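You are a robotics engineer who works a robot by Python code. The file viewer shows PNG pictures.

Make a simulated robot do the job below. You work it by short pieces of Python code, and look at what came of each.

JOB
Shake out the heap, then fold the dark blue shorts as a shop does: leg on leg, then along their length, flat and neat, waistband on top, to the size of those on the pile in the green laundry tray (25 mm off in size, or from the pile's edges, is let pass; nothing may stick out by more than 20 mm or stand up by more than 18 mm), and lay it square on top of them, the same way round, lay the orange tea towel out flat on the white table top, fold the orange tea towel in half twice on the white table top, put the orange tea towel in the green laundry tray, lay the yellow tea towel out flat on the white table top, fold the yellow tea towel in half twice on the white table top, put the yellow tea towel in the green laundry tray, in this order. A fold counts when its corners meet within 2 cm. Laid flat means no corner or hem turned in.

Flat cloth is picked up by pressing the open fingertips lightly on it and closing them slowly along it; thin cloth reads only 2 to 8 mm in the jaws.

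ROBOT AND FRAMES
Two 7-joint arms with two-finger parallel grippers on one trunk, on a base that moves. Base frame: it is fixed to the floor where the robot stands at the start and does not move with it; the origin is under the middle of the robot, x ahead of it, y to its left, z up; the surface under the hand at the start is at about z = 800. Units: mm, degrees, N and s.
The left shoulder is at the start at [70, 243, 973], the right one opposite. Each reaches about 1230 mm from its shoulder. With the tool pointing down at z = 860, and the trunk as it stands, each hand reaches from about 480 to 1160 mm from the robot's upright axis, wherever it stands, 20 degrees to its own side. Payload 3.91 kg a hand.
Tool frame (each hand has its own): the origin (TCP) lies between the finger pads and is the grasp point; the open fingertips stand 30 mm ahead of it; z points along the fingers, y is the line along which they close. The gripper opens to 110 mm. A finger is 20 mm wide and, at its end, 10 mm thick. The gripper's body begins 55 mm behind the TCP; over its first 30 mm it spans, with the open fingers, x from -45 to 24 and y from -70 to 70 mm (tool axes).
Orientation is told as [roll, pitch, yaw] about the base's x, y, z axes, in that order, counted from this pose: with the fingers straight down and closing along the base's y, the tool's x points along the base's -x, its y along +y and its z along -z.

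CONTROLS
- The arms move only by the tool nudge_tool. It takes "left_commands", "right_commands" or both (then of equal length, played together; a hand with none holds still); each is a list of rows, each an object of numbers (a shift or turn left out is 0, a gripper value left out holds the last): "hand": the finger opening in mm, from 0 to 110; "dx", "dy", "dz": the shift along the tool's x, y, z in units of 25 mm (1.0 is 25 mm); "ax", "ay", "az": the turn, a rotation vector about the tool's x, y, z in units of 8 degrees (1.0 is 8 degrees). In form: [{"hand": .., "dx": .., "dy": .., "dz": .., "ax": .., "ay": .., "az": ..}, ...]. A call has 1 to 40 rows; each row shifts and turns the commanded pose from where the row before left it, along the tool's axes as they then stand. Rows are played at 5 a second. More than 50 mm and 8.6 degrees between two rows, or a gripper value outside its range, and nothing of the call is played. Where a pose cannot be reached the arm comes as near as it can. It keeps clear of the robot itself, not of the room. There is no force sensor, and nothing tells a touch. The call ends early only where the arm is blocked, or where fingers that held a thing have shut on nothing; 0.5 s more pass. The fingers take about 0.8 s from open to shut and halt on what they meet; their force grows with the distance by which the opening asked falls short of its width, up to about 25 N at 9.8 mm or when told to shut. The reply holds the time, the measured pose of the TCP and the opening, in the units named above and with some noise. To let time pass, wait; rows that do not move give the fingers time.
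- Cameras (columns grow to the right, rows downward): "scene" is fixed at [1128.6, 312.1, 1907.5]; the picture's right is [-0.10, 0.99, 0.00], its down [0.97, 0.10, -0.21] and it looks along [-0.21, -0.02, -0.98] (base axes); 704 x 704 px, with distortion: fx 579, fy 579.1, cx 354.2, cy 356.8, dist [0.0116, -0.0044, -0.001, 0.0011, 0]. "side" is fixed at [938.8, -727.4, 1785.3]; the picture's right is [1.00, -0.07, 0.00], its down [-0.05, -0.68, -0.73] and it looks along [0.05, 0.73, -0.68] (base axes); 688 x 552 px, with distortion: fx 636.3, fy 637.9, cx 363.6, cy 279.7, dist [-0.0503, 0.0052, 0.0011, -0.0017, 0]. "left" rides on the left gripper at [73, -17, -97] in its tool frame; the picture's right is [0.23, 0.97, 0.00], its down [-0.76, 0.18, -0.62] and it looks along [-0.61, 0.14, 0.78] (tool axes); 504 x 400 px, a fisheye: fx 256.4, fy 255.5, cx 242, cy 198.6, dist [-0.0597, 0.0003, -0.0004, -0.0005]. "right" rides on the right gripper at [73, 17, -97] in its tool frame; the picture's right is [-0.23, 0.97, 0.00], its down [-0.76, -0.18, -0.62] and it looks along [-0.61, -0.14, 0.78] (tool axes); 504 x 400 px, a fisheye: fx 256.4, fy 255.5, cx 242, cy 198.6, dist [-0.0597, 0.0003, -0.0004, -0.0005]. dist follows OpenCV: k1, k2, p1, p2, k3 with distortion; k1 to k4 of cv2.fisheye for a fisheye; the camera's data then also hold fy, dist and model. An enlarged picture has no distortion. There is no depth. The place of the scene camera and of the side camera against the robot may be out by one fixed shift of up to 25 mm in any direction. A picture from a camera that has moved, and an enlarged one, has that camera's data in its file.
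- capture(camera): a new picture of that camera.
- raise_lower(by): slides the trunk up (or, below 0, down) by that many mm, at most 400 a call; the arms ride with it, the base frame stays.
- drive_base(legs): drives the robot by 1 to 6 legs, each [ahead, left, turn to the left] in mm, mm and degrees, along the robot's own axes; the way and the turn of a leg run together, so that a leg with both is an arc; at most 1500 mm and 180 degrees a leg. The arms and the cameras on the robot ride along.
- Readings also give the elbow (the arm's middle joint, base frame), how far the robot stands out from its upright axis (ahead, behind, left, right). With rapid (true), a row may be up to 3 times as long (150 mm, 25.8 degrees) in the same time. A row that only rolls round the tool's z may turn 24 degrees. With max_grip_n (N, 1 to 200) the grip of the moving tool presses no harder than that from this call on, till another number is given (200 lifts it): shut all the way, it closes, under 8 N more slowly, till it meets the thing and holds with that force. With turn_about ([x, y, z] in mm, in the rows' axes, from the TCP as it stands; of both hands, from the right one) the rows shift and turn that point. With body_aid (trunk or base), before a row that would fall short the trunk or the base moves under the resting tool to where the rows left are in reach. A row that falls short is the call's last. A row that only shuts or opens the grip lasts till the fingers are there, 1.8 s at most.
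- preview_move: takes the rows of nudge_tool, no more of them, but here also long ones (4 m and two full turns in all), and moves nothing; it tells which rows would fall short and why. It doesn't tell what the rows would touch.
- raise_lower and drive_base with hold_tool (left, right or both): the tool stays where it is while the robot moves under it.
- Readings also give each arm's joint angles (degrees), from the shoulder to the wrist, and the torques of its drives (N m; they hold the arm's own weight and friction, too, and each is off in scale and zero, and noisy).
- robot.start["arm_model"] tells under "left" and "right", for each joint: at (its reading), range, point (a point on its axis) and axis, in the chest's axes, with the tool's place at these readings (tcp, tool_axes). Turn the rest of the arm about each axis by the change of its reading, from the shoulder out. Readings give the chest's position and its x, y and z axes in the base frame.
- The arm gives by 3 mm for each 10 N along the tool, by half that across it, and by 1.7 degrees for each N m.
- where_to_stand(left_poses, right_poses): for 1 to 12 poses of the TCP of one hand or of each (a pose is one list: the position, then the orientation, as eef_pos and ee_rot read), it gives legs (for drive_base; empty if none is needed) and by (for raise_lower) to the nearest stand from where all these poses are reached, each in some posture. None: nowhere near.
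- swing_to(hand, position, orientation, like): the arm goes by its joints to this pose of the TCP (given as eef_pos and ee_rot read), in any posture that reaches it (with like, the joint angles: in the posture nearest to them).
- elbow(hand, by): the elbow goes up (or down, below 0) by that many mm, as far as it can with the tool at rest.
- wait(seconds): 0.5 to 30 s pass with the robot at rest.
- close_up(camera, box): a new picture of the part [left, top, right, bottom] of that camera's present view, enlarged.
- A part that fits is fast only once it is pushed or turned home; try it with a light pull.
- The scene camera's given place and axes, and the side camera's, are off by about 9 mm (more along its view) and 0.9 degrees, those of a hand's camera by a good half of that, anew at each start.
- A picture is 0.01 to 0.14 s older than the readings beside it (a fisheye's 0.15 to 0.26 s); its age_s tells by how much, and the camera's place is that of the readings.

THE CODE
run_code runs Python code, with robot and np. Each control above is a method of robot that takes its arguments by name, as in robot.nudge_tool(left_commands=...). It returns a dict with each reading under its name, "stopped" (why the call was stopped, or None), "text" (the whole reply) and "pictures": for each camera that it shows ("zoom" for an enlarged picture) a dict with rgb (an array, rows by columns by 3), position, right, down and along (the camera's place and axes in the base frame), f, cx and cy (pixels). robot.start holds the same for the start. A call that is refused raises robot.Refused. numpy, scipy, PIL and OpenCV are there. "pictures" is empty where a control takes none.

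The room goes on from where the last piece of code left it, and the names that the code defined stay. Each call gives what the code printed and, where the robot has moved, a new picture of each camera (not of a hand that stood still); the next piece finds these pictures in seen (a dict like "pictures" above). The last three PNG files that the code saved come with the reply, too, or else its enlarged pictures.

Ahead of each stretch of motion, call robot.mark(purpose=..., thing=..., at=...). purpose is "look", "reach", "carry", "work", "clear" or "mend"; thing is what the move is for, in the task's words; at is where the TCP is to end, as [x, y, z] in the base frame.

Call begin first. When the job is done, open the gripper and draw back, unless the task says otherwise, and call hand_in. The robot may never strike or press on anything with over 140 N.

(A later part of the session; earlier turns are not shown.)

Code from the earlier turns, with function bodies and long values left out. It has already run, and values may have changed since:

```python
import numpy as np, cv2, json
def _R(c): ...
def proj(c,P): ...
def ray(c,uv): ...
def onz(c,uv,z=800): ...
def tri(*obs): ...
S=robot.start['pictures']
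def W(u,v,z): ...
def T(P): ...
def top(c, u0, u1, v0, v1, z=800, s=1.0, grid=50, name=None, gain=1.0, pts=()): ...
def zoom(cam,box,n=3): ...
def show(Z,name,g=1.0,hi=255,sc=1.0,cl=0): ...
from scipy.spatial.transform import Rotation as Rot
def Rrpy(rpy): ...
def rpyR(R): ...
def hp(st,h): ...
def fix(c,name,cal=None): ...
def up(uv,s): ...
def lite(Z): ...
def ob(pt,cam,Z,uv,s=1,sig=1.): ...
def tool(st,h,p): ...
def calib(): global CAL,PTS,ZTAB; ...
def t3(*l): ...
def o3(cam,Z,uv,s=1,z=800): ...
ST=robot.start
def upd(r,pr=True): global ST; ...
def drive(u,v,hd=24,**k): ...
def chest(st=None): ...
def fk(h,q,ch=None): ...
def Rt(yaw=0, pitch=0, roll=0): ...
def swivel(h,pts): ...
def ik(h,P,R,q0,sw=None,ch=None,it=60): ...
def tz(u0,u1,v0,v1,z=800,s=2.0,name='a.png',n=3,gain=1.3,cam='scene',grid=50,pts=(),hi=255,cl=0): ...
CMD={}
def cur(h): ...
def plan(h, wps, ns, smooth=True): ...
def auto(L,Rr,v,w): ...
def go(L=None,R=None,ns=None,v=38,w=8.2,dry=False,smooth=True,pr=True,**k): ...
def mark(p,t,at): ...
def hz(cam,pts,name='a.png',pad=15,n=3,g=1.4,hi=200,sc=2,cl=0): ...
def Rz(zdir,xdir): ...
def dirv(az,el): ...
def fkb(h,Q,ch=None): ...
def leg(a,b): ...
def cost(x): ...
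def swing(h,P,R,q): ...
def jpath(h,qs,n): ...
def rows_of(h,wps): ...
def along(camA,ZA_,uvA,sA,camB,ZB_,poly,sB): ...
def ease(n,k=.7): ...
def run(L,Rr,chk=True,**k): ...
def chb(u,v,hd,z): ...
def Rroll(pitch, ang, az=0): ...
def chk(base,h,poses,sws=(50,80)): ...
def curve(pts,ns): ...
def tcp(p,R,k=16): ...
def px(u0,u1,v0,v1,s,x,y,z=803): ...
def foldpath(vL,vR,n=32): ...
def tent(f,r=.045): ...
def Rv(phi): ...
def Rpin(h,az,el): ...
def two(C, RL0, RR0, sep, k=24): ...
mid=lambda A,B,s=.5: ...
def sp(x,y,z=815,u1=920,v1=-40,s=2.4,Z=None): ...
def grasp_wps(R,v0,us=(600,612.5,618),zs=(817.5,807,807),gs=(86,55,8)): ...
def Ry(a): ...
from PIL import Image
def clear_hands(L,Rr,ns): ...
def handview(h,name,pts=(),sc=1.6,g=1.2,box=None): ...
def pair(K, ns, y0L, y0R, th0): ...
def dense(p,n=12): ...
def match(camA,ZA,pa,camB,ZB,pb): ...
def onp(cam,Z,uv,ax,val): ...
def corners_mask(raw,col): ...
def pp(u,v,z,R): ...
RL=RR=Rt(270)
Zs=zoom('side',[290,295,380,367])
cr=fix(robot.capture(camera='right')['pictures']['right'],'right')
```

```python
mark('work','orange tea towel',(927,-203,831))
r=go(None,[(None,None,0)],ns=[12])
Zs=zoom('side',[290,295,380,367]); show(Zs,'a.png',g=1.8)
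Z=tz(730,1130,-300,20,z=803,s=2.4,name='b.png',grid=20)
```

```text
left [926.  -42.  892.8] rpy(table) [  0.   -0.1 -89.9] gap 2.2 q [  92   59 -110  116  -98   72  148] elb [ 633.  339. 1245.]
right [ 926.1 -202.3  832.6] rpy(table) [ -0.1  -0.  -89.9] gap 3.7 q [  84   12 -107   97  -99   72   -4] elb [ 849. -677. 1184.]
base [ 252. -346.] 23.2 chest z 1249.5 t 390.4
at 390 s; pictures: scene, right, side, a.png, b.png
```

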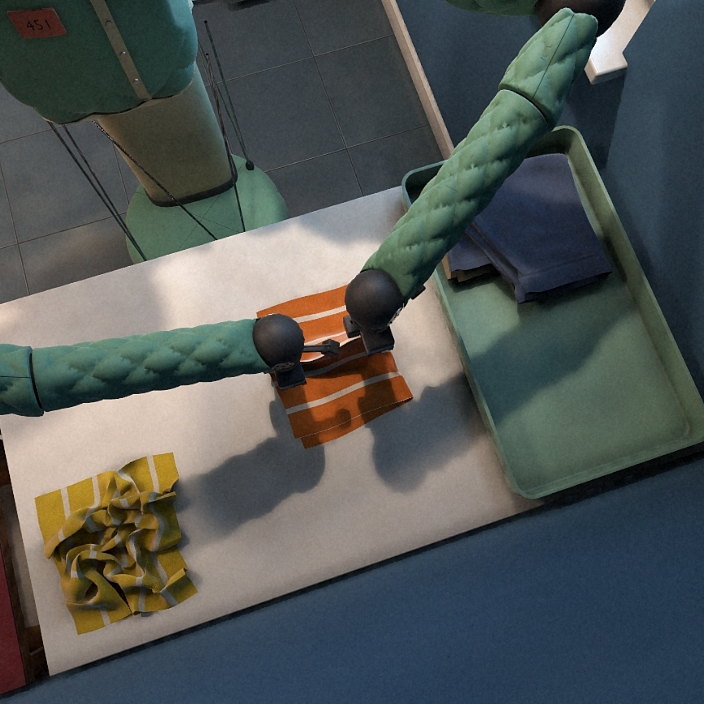

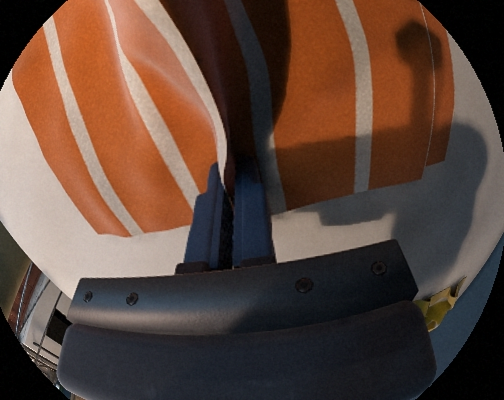

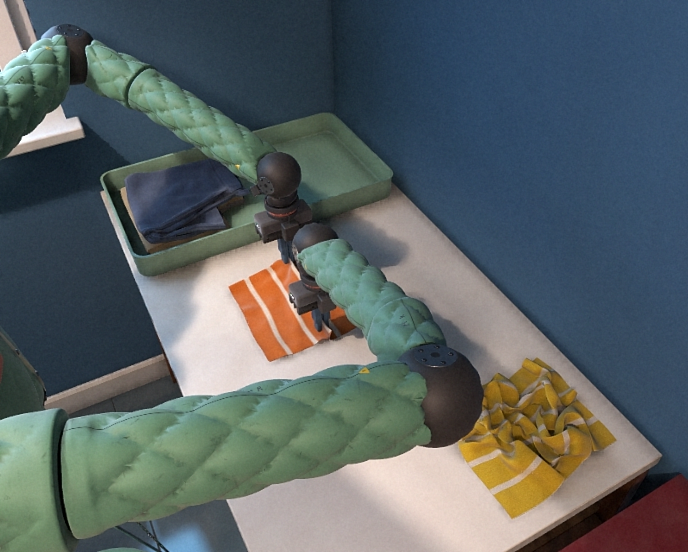

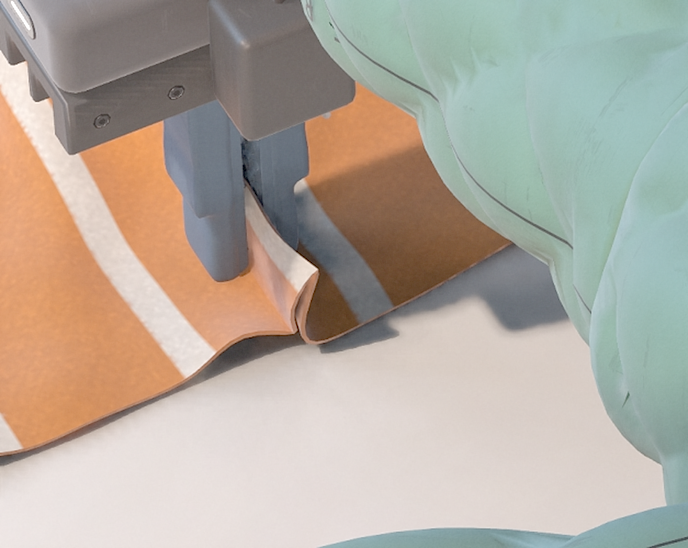

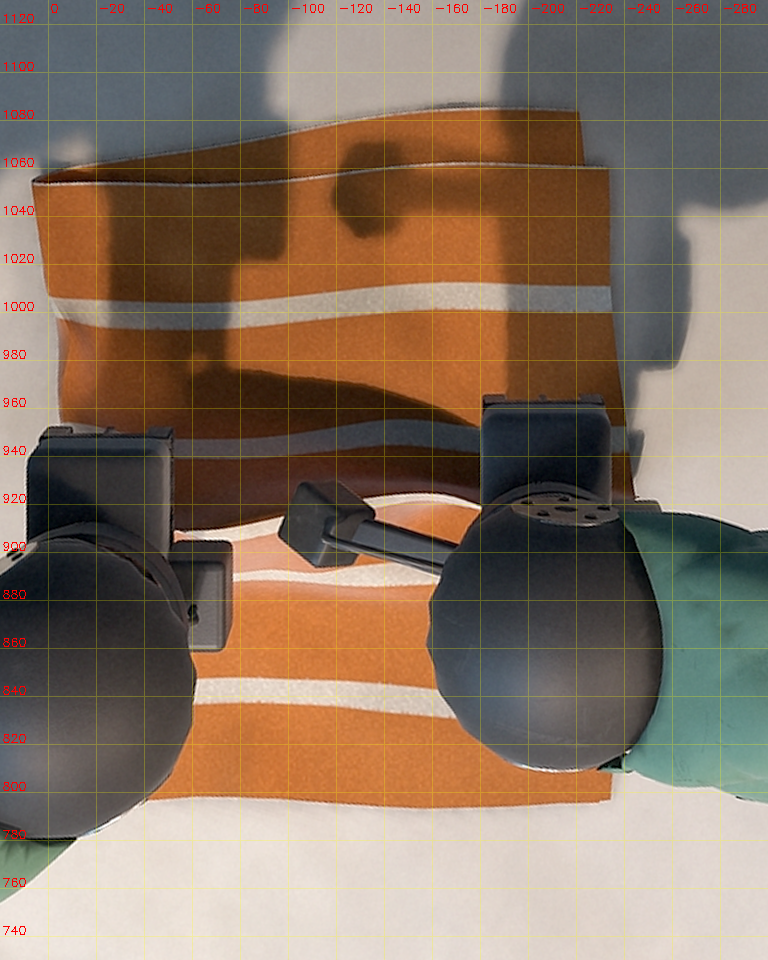

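```python
mark('mend','orange tea towel',(935,-203,831))
r=go(None,[((919.5,-203,829.4),RR,40),((919.5,-203,829.4),RR,None),((936.5,-203,829.4),RR,74),((936.5,-203,829.4),RR,None)],ns=[5,1,8,1],smooth=False)
Z=tz(730,1130,-300,20,z=803,s=2.4,name='b.png',grid=20)
cr=fix(robot.capture(camera='right')['pictures']['right'],'right'); top(cr,870,1000,-270,-140,z=803,s=5,grid=10,name='c.png')
```

```text
left [926.  -42.2 892.8] rpy(table) [  0.   -0.1 -89.9] gap 2.2 q [  92   59 -110  116  -98   72  148] elb [ 633.  339. 1245.]
right [ 935.  -202.3  832.6] rpy(table) [ -0.1   0.3 -89.8] gap 73.6 q [  84   12 -107   96  -98   72   -5] elb [ 849. -677. 1182.]
base [ 252. -346.] 23.2 chest z 1249.5 t 393.5
at 394 s; pictures: scene, right, side, b.png, c.png
```

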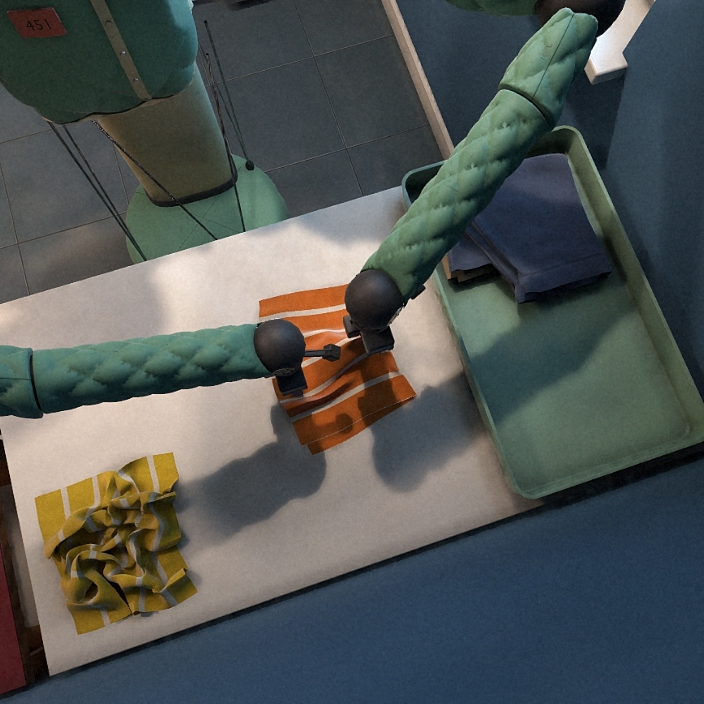

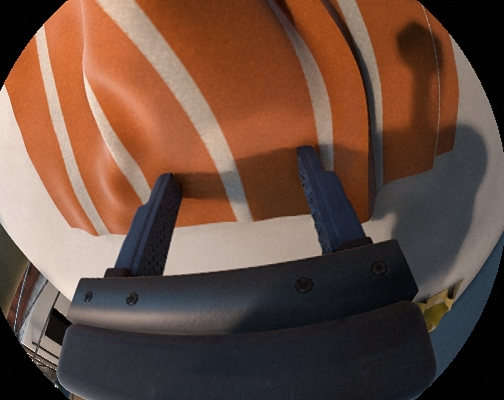

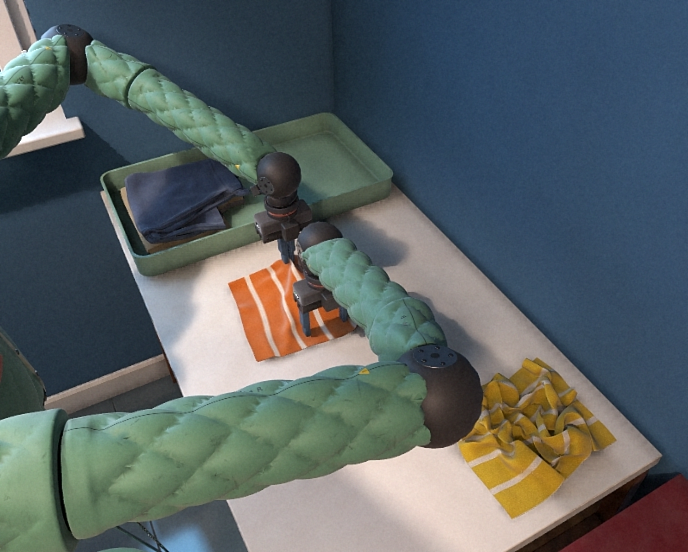

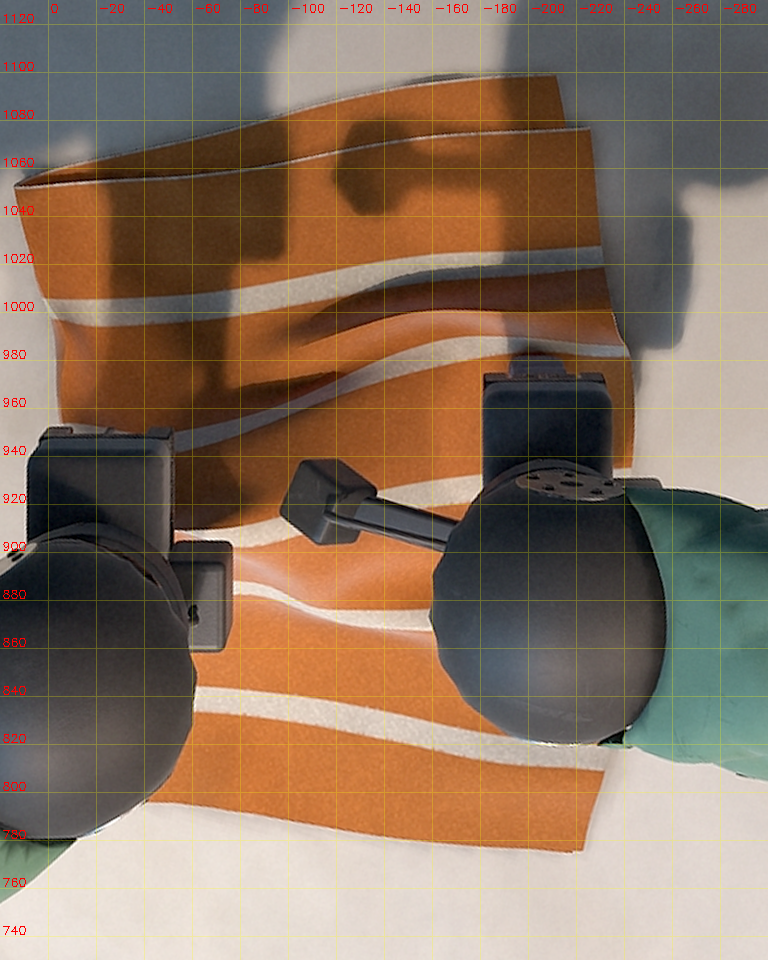

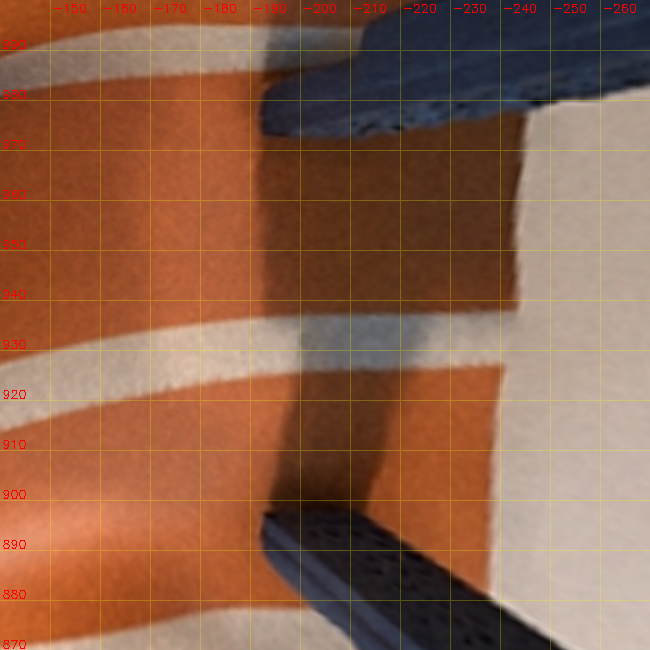

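```python
mark('work','orange tea towel',(930,-203,831))
r=go(None,[((930,-203,829.4),RR,24)],ns=[9],smooth=False)
Z=tz(730,1130,-300,20,z=803,s=2.4,name='a.png',grid=20)
r=go(None,[(None,None,0)],ns=[4])
Zs=zoom('side',[290,295,380,367]); show(Zs,'c.png',g=1.8)
Z=tz(730,1130,-300,20,z=803,s=2.4,name='b.png',grid=20)
```

```text
left [926.  -42.  892.8] rpy(table) [  0.   -0.1 -89.9] gap 2.2 q [  92   59 -110  116  -98   72  148] elb [ 633.  339. 1245.]
right [ 929.2 -202.7  832.6] rpy(table) [  0.    0.  -89.7] gap 22.6 q [  84   12 -107   97  -99   73   -4] elb [ 849. -678. 1183.]
base [ 252. -346.] 23.2 chest z 1249.5 t 397.4
left [926.  -42.  892.8] rpy(table) [  0.   -0.1 -89.9] gap 2.2 q [  92   59 -110  116  -98   72  148] elb [ 633.  339. 1245.]
right [ 928.6 -202.3  832.6] rpy(table) [ -0.1  -0.2 -89.8] gap 6.7 q [  84   12 -107   97  -99   73   -4] elb [ 849. -677. 1183.]
base [ 252. -346.] 23.2 chest z 1249.5 t 403.9
at 404 s; pictures: scene, right, side, a.png, c.png, b.png
```

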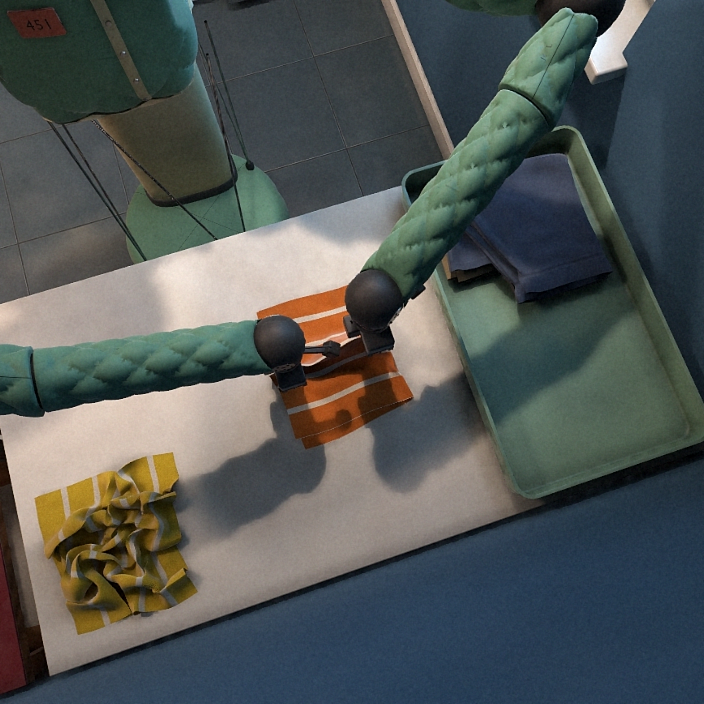

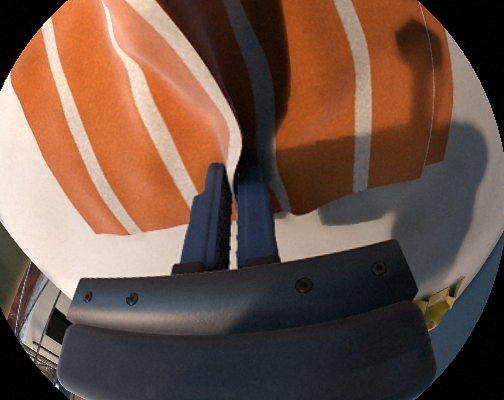

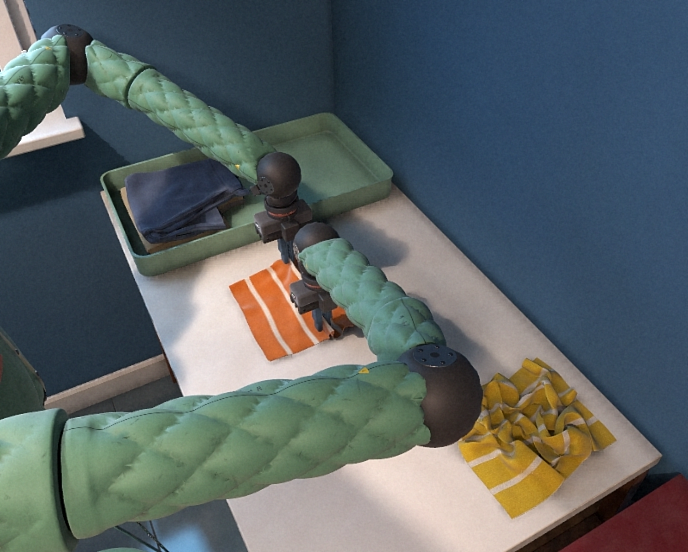

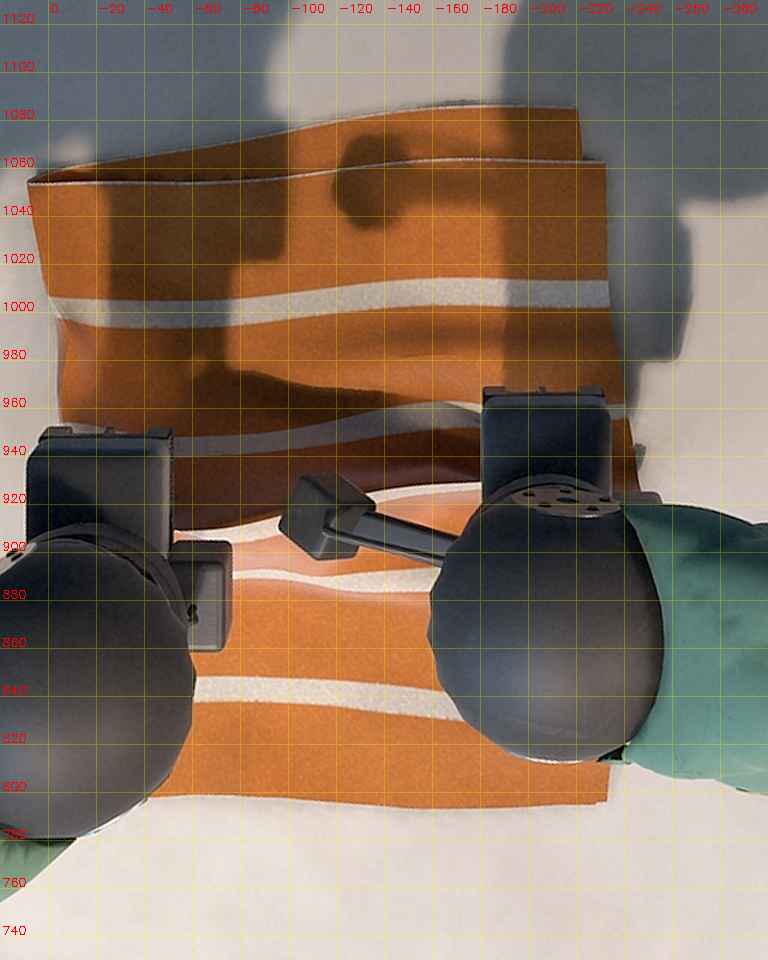

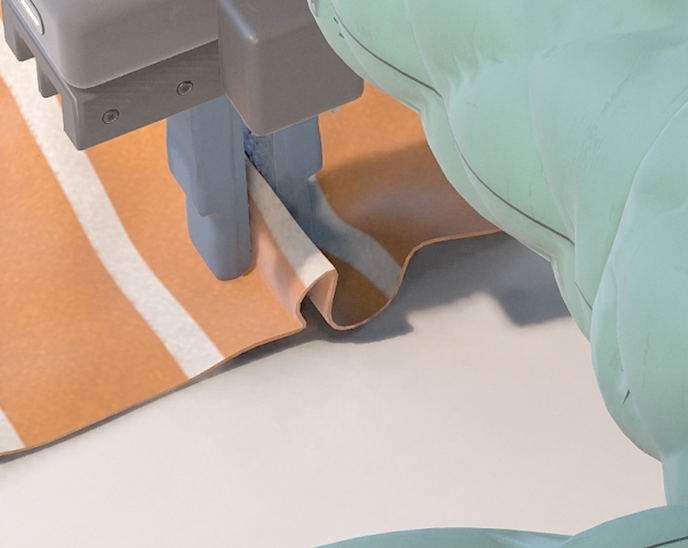

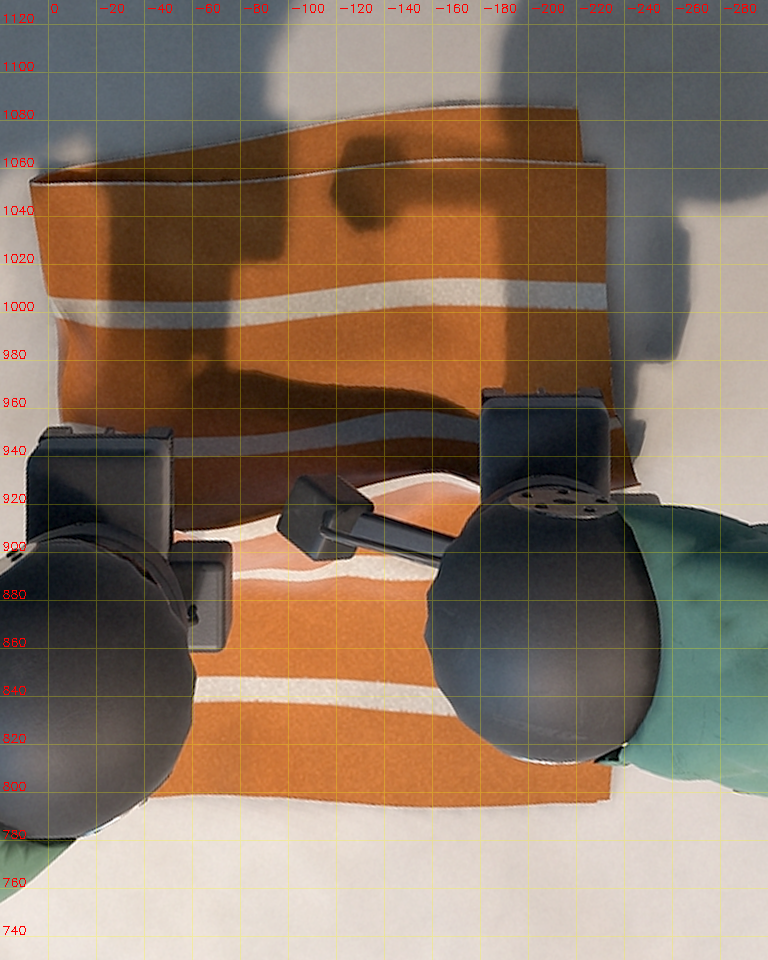

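```python
def Rl(h,pitch,lean,yaw=None):
    # closing in the vertical u-z plane; hand leaning outward by lean
    y=(90 if h=='left' else 270) if yaw is None else yaw
    R=Rt(y,pitch); best=None
    for s in(1,-1):
        Q=R@Rot.from_euler('y',s*lean,degrees=True).as_matrix(); zv=T(Q[:,2])[1]
        sc=-zv if h=='left' else zv
        if best is None or sc>best[0]: best=(sc,Q)
    return best[1]
for b in[(50,-346,-0.8,1249),(20,-346,-0.8,1150),(20,-200,-0.8,1150)]:
    print(b)
    for nm,h,v,yaw,lean in(('L in','left',-25,90,15),('L out','left',-25,270,0),('R','right',-215,270,15)):
        print(nm); chk(b,h,[(pp(u,v,z,Rl(h,p,lean,yaw)),Rl(h,p,lean,yaw)) for u,z,p in((620,804,45),(765,960,0),(910,815,-40))],sws=(70,))
for c in ['left','right']:
    Z=robot.capture(camera=c)['pictures'][c]
print({k:v for k,v in ST.items() if 'stands' in k or 'out' in k})
Image.fromarray(S['scene']['rgb']).save('a.png')
```

```text
(50, -346, -0.8, 1249)
L in
   left 70 ([-29, 69, -17, 130, -164, 7, 172], np.float64(2.72), [64, 396, 1050])
   left 70 ([112, 60, -128, 110, -73, 59, -49], np.float64(0.0), [413, 344, 1344])
   left 70 ([81, 32, -110, 51, -53, 100, -69], np.float64(0.0), [598, 145, 1170])
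L out
   left 70 ([81, 72, -125, 137, -164, 60, 172], np.float64(0.31), [322, 398, 1199])
   left 70 ([111, 56, -125, 111, -85, 70, 142], np.float64(0.0), [445, 321, 1350])
   left 70 ([82, 29, -111, 52, -65, 104, 111], np.float64(0.0), [612, 119, 1174])
R
   right 70 ([87, 10, -127, 123, -162, 77, 42], np.float64(0.0), [652, -662, 1209])
   right 70 ([100, 18, -112, 100, -79, 56, -13], np.float64(0.0), [634, -727, 1335])
   right 70 ([80, -5, -114, 32, -40, 94, -54], np.float64(0.0), [644, -518, 1144])
(20, -346, -0.8, 1150)
L in
   left 70 ([112, 78, -144, 138, -163, 39, 1], np.float64(0.0), [239, 417, 1176])
   left 70 ([121, 57, -129, 106, -65, 65, -52], np.float64(0.0), [383, 330, 1297])
   left 70 ([87, 31, -111, 49, -50, 106, -68], np.float64(0.0), [578, 136, 1121])
L out
   left 70 ([104, 71, -137, 140, -164, 62, 172], np.float64(0.26), [302, 396, 1177])
   left 70 ([119, 53, -125, 107, -77, 75, 138], np.float64(0.0), [412, 308, 1303])
   left 70 ([88, 28, -112, 50, -62, 110, 111], np.float64(0.0), [591, 110, 1126])
R
   right 70 ([94, 14, -120, 127, -153, 75, 36], np.float64(0.0), [618, -694, 1180])
   right 70 ([106, 18, -108, 96, -71, 61, -18], np.float64(0.0), [593, -728, 1287])
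   right 70 ([85, -6, -112, 29, -39, 101, -53], np.float64(0.0), [619, -506, 1093])
(20, -200, -0.8, 1150)
L in
   left 70 ([98, 58, -130, 140, -164, 57, 18], np.float64(0.06), [414, 479, 1173])
   left 70 ([114, 47, -120, 108, -68, 62, -38], np.float64(0.0), [463, 410, 1299])
   left 70 ([88, 23, -112, 52, -45, 100, -60], np.float64(0.0), [606, 218, 1125])
L out
   left 70 ([97, 49, -128, 141, -160, 77, 172], np.float64(0.51), [475, 426, 1176])
   left 70 ([113, 42, -117, 108, -77, 75, 150], np.float64(0.0), [492, 376, 1303])
   left 70 ([88, 19, -112, 50, -57, 108, 120], np.float64(0.0), [617, 179, 1126])
R
   right 70 ([95, 32, -124, 136, -161, 70, 30], np.float64(0.0), [557, -712, 1177])
   right 70 ([108, 31, -112, 104, -70, 61, -26], np.float64(0.0), [541, -702, 1295])
   right 70 ([87, 9, -112, 45, -41, 98, -54], np.float64(0.0), [624, -503, 1116])
{"right joints allow a turn about the tool's z of": [180.0, -160.0], 'stands out': [730.0, 270.0, 790.0, 400.0]}
at 404 s; pictures: a.png
```

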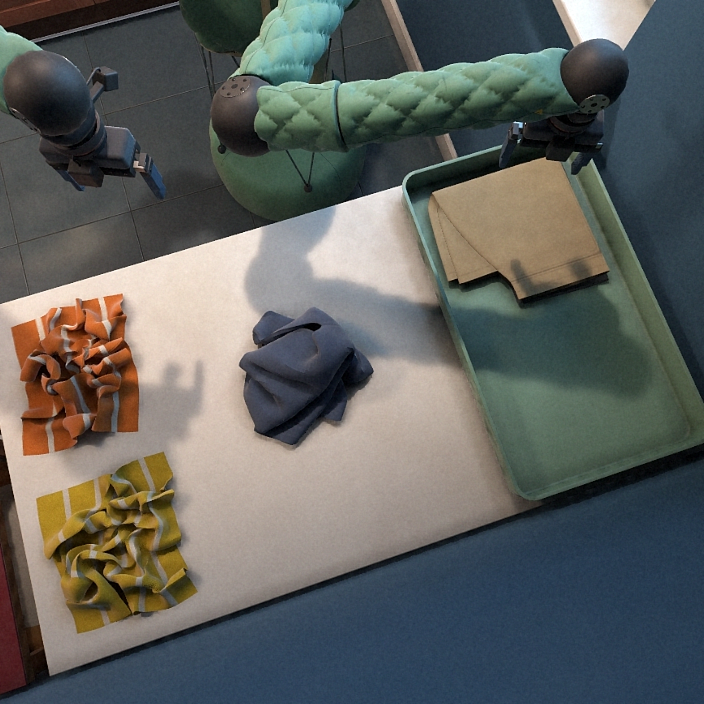

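```python
c=fix(S['scene'],'scene')
for uv in[(0,47),(80,27),(160,6),(385,0),(445,160)]: print(uv,T(onz(c,np.array(uv,float),0)).round())
def chk2(b,h,poses,sw,q0):
    q=np.array(q0,float); out=[]
    for p,R in poses:
        q,e,pts=ik(h,W(*p),R,q,sw,chb(*b)); out.append('%s e%.2f elb%s'%(q.round().astype(int).tolist(),e,T(pts[3]).round().astype(int).tolist()))
    print(' ',h,sw,' | '.join(out))
for b in[(40,-346,-0.8,1200),(0,-346,-0.8,1200),(0,-300,-0.8,1130)]:
    print(b)
    for sw in(72,88):
        for h,v,q0 in(('left',-25,[95,70,-120,125,-120,60,-20]),('right',-215,[87,10,-120,120,-140,77,30])):
            chk2(b,h,[(pp(u,v,z,Rl(h,p,14)),Rl(h,p,14)) for u,z,p in((620,804,38),(910,815,-25))],sw,q0)
```

```text
(0, 47) [-768. -916.    0.]
(80, 27) [-764. -610.    0.]
(160, 6) [-763. -298.    0.]
(385, 0) [-527.  538.    0.]
(445, 160) [186. 527.   0.]
(40, -346, -0.8, 1200)
  left 72 [94, 78, -129, 136, -156, 42, -6] e0.00 elb[260, 418, 1188] | [88, 39, -110, 65, -58, 87, -66] e0.00 elb[561, 201, 1175]
  right 72 [91, 13, -120, 125, -150, 72, 36] e0.00 elb[639, -691, 1195] | [86, 3, -111, 52, -51, 80, -47] e0.00 elb[647, -590, 1159]
  left 88 [19, 78, -48, 136, -147, 49, -25] e0.00 elb[192, 418, 1077] | [77, 40, -90, 65, -72, 95, -62] e0.00 elb[545, 211, 1108]
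  right 88 [78, 19, -108, 125, -153, 79, 22] e0.00 elb[614, -740, 1084] | [80, 4, -96, 52, -66, 86, -43] e0.00 elb[640, -602, 1107]
(0, -346, -0.8, 1200)
  left 72 [94, 75, -127, 132, -153, 40, -7] e0.00 elb[248, 409, 1192] | [86, 34, -109, 55, -58, 90, -70] e0.00 elb[544, 163, 1163]
  right 72 [91, 15, -119, 121, -149, 69, 32] e0.00 elb[597, -703, 1195] | [85, -2, -111, 39, -50, 85, -53] e0.00 elb[604, -543, 1142]
  left 88 [34, 76, -61, 132, -145, 48, -26] e0.00 elb[186, 412, 1080] | [78, 35, -90, 55, -72, 97, -66] e0.00 elb[531, 171, 1107]
  right 88 [78, 20, -107, 121, -152, 76, 19] e0.00 elb[572, -749, 1086] | [80, -1, -96, 39, -65, 89, -50] e0.00 elb[599, -552, 1106]
(0, -300, -0.8, 1130)
  left 72 [107, 71, -133, 137, -147, 45, -3] e0.00 elb[284, 440, 1170] | [92, 33, -111, 60, -55, 91, -64] e0.00 elb[549, 203, 1136]
  right 72 [96, 22, -117, 128, -144, 69, 28] e0.00 elb[578, -719, 1172] | [90, 5, -109, 48, -50, 86, -50] e0.00 elb[608, -559, 1122]
  left 88 [60, 75, -80, 137, -141, 54, -19] e0.00 elb[235, 453, 1050] | [83, 35, -91, 60, -68, 98, -61] e0.00 elb[540, 213, 1075]
  right 88 [81, 26, -103, 127, -146, 77, 15] e0.00 elb[559, -757, 1054] | [84, 6, -94, 48, -64, 92, -47] e0.00 elb[605, -569, 1073]
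at 404 s; pictures: none, as the robot has not moved
```

```python
mark('mend','orange tea towel',(842,-30,865))
L=[((922,-42,866),RL,None),((915,-42,864),RL,30),((895,-38,895),RL,30),((846,-32,872),Rt(266),14)]
Rr=[((927,-203,830),RR,36),((924,-203,848),RR,40),((895,-210,885),RR,30),((846,-212,866),RR,14)]
ns=[3,3,3,3]; print(clear_hands(L,Rr,ns)); go(L,Rr,ns=ns,dry=True)
r=go(L,Rr,ns=ns)
Z=tz(730,1130,-300,40,z=803,s=2.4,name='b.png',grid=20)
```

```text
[10  8  8  8  8  9 13 18 23 25 27 29]
rows [3, 3, 3, 3] max step 24.2
every row is in reach
left [843.8 -32.3 872.2] rpy(table) [  0.1  -0.1 -94. ] gap 13.3 q [  90   65 -113  125 -104   71  149] elb [ 588.  367. 1237.]
right [ 844.6 -211.9  866. ] rpy(table) [  0.1   0.  -89.8] gap 13.7 q [  86   14 -107  109 -100   74    6] elb [ 847. -696. 1203.]
base [ 252. -346.] 23.2 chest z 1249.8 t 406.9
at 407 s; pictures: scene, right, left, side, b.png
```

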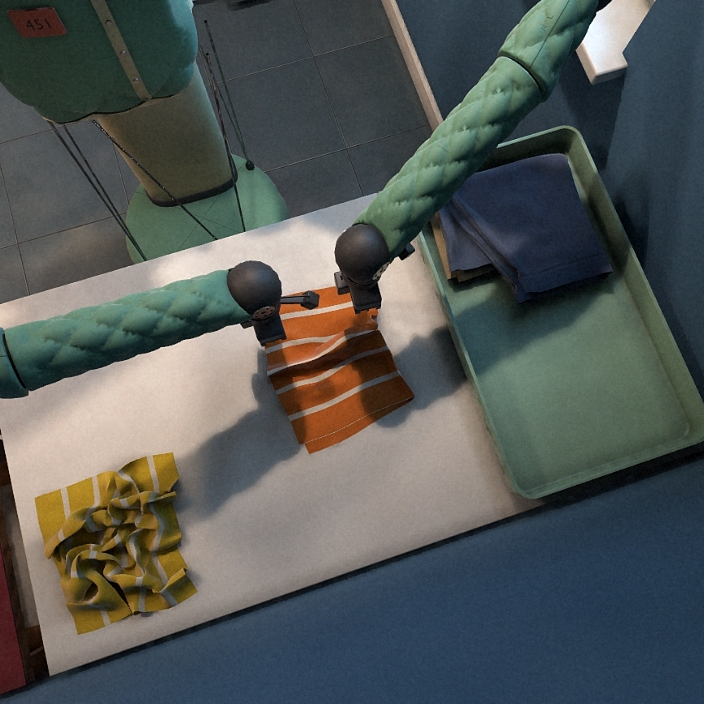

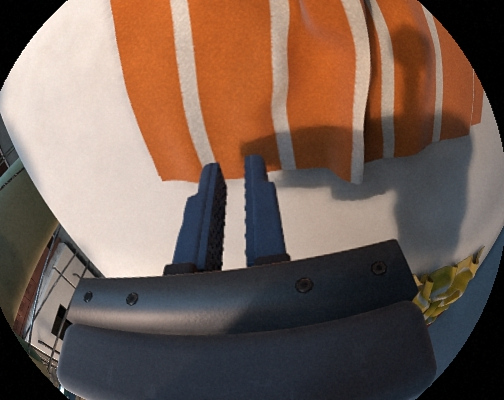

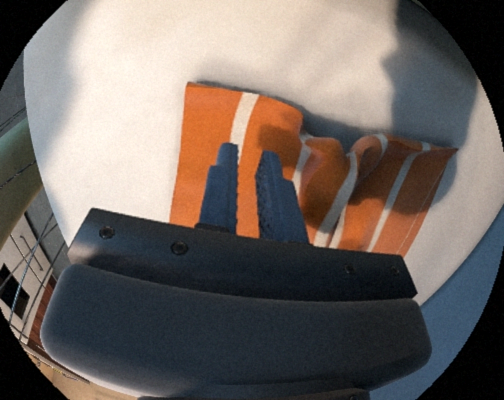

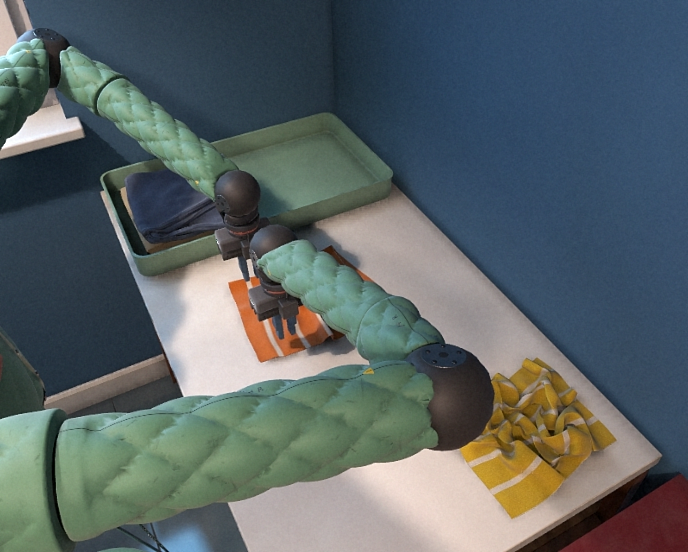

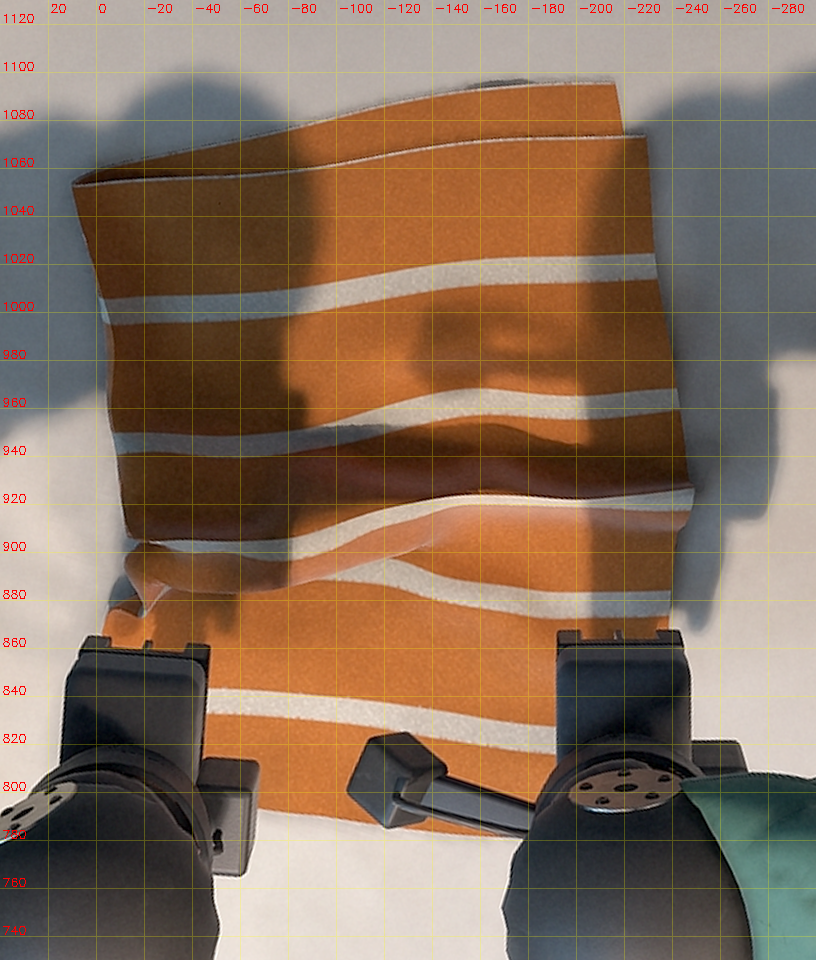

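```python
cl=fix(robot.capture(camera='left')['pictures']['left'],'left'); cr=fix(robot.capture(camera='right')['pictures']['right'],'right')
top(cl,760,870,-70,40,z=806,s=5,grid=10,name='a.png'); top(cr,760,870,-270,-160,z=803,s=5,grid=10,name='b.png')
```

```text
at 407 s; pictures: a.png, b.png
```

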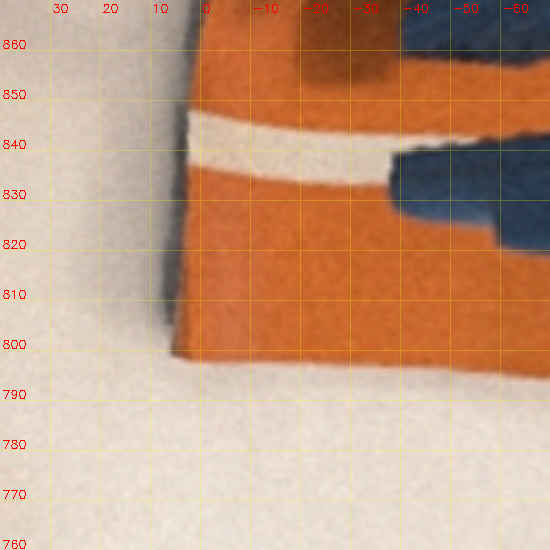

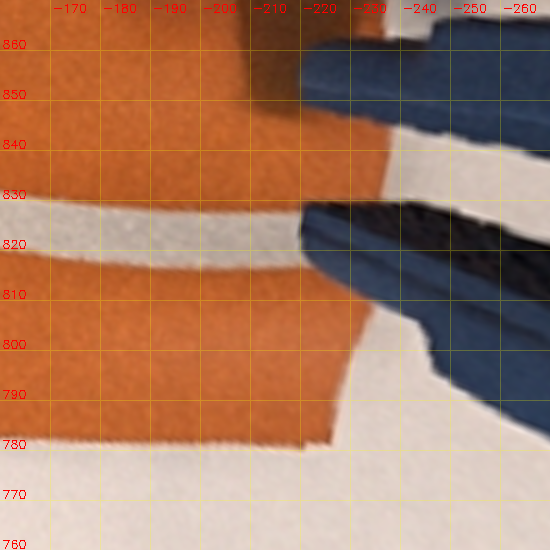

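```python
mark('mend','orange tea towel',(643,-24,831))
L=[((845,-24,836),Rt(266),None),((845,-24,829),Rt(266),None),((828.5,-24,829),Rt(266),None)]
Rr=[((828.5,-207,837),RR,None),((828.5,-207,829.8),RR,None),(None,None,None)]
r=go(L,Rr,ns=[2,1,3])
x,y,a=ST['robot x, y, heading']; b=T([x,y,0])
r=drive(b[0]-184,b[1],hd=a); CMD.clear()
Z=tz(570,1000,-300,40,z=803,s=2.2,name='b.png',grid=20)
```

```text
left [826.8 -24.3 830.5] rpy(table) [  0.2  -0.1 -94. ] gap 13.3 q [  87   66 -115  125 -108   68  150] elb [ 582.  369. 1222.]
right [ 827.3 -206.6  832.7] rpy(table) [  0.2   0.  -89.8] gap 13.7 q [  84   13 -109  109 -103   73    8] elb [ 847. -686. 1181.]
base [ 252. -346.] 23.2 chest z 1249.9 t 408.5
left [646.  -26.4 830.6] rpy(table) [ -0.2  -0.1 -94.2] gap 13.7 q [  87   65 -115  124 -108   68  150] elb [ 402.  367. 1222.]
right [ 645.9 -208.5  832.5] rpy(table) [ -0.1  -0.  -89.9] gap 13.7 q [  84   13 -109  108 -103   73    7] elb [ 662. -688. 1180.]
base [  68. -351.] 23.1 chest z 1250.3 t 410.1
at 410 s; pictures: scene, right, left, side, b.png
```

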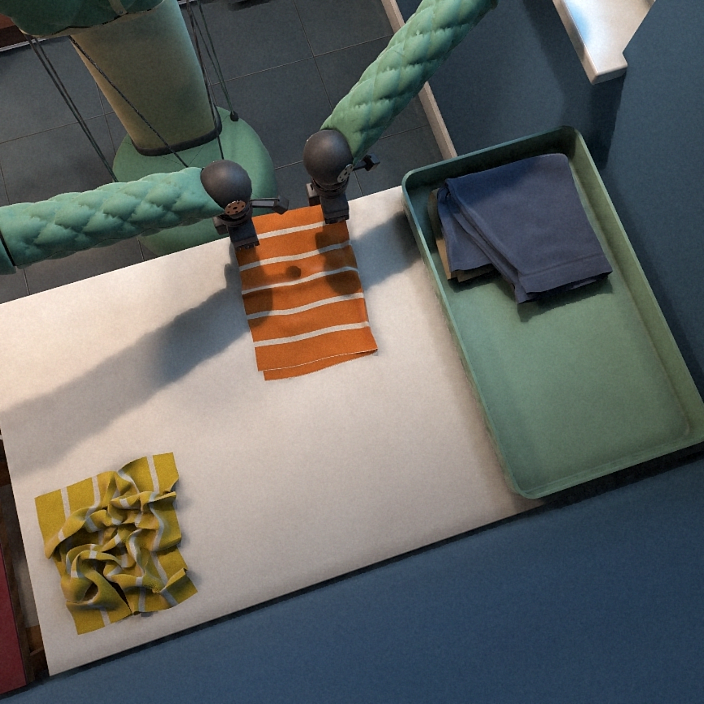

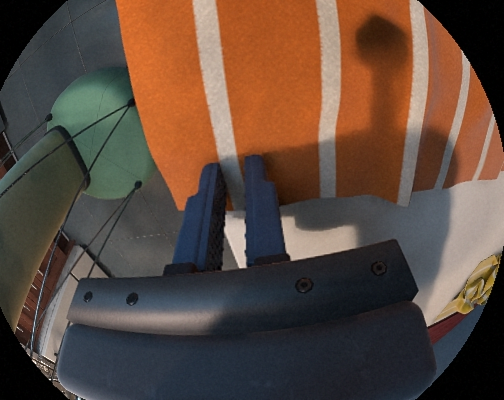

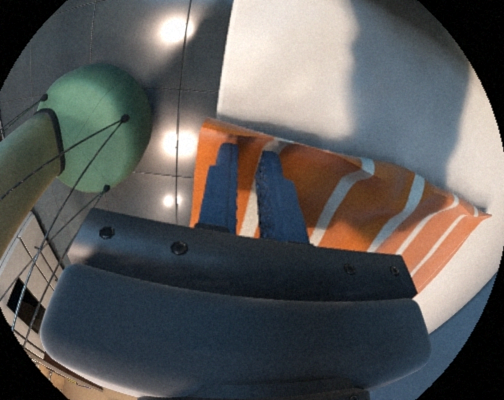

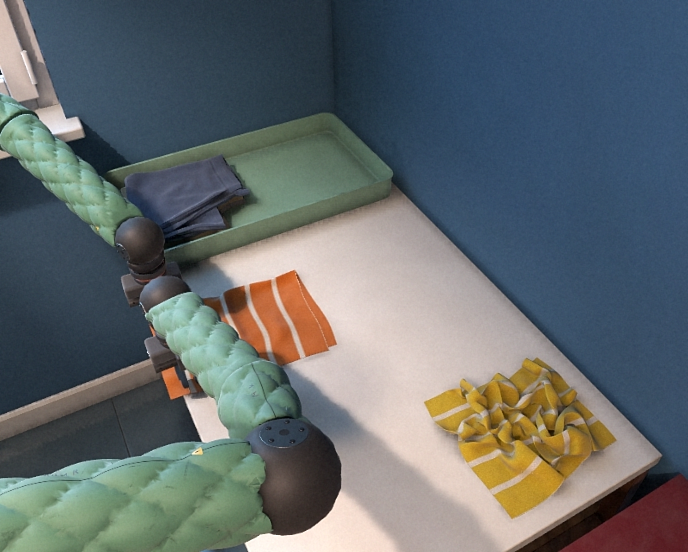

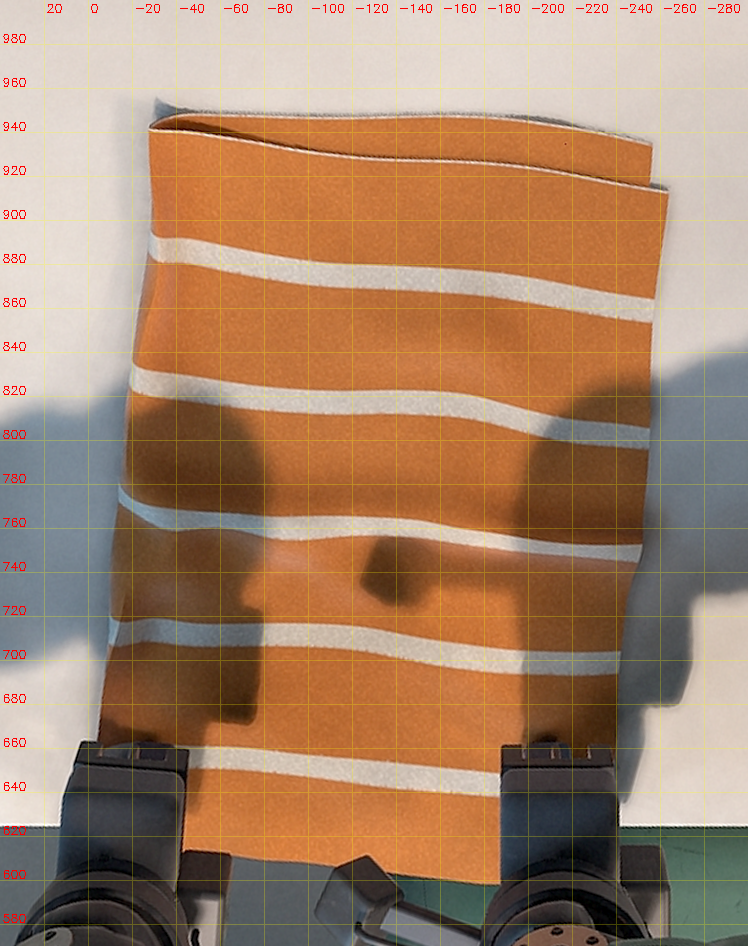

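```python
mark('mend','orange tea towel',(905,-222,831))
Rk=cur('left')[1]
L=[((647,-26.4,827.8),Rk,None),((633,-26.4,827.8),Rk,None),((640,-26,870),Rt(262),None),((790,-50,885),Rt(225),10),((872,-195,862),Rt(188),8),((880,-220,838),Rt(180),None),((880,-220,828.8),Rt(180),None),((903,-222,828.8),Rt(180),None)]
Rr=[(None,None,None)]*8; ns=[1,3,2,5,5,2,1,4]
print(clear_hands(L,Rr,ns)); go(L,None,ns=ns,dry=True)
```

```text
[ 34  34  33  32  26  23  21  28  42  56  72  81  88  99 107 109 111 114
 114 115 120 127 136]
rows [1, 3, 2, 5, 5, 2, 1, 4] max step 41.3
every row is in reach
at 410 s; pictures: scene, side
```

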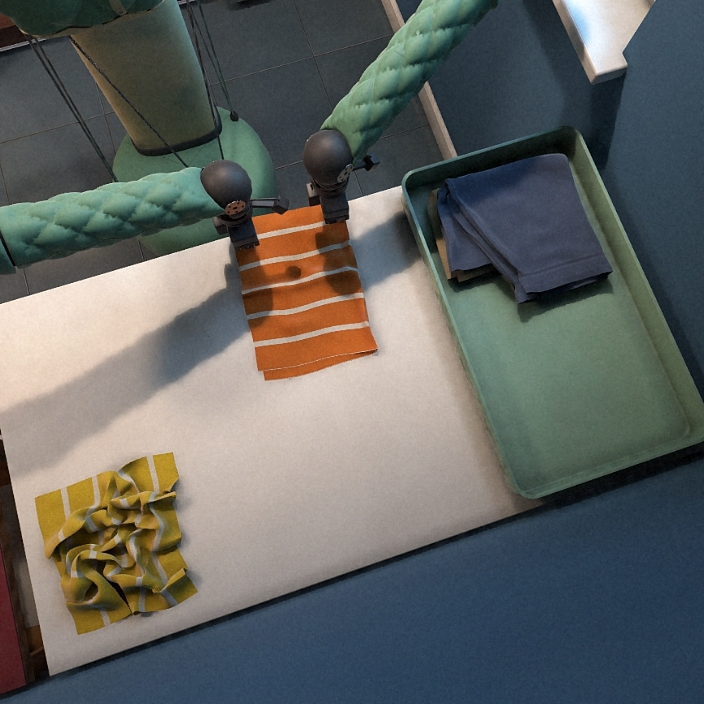

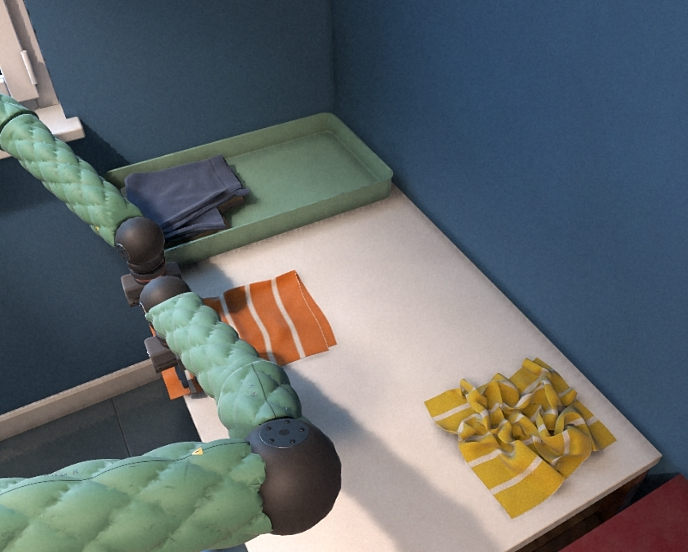

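```python
L=[((647,-26.4,827.8),Rk,None),((633,-26.4,827.8),Rk,None),((640,-26,870),Rt(262),None),((790,-48,885),Rt(225),10),((872,-185,862),Rt(188),8),((880,-208,838),Rt(180),None),((880,-208,828.8),Rt(180),None),((903,-208,828.8),Rt(180),None)]
r=go(L,None,ns=ns)
Z=tz(570,1000,-300,40,z=803,s=2.2,name='b.png',grid=20)
cl=fix(robot.capture(camera='left')['pictures']['left'],'left'); top(cl,870,980,-270,-160,z=803,s=5,grid=10,name='a.png')
```

```text
left [ 901.5 -207.5  830.6] rpy(table) [  0.2   0.  180. ] gap 8.1 q [  87   34 -110   90  -93   68   58] elb [ 611.  162. 1217.]
right [ 644.7 -208.9  833.7] rpy(table) [  0.1   0.  -89.9] gap 13.7 q [  84   13 -109  109 -103   73    8] elb [ 663. -687. 1182.]
base [  69. -348.] 23.1 chest z 1250.7 t 415.9
at 416 s; pictures: scene, left, side, b.png, a.png
```

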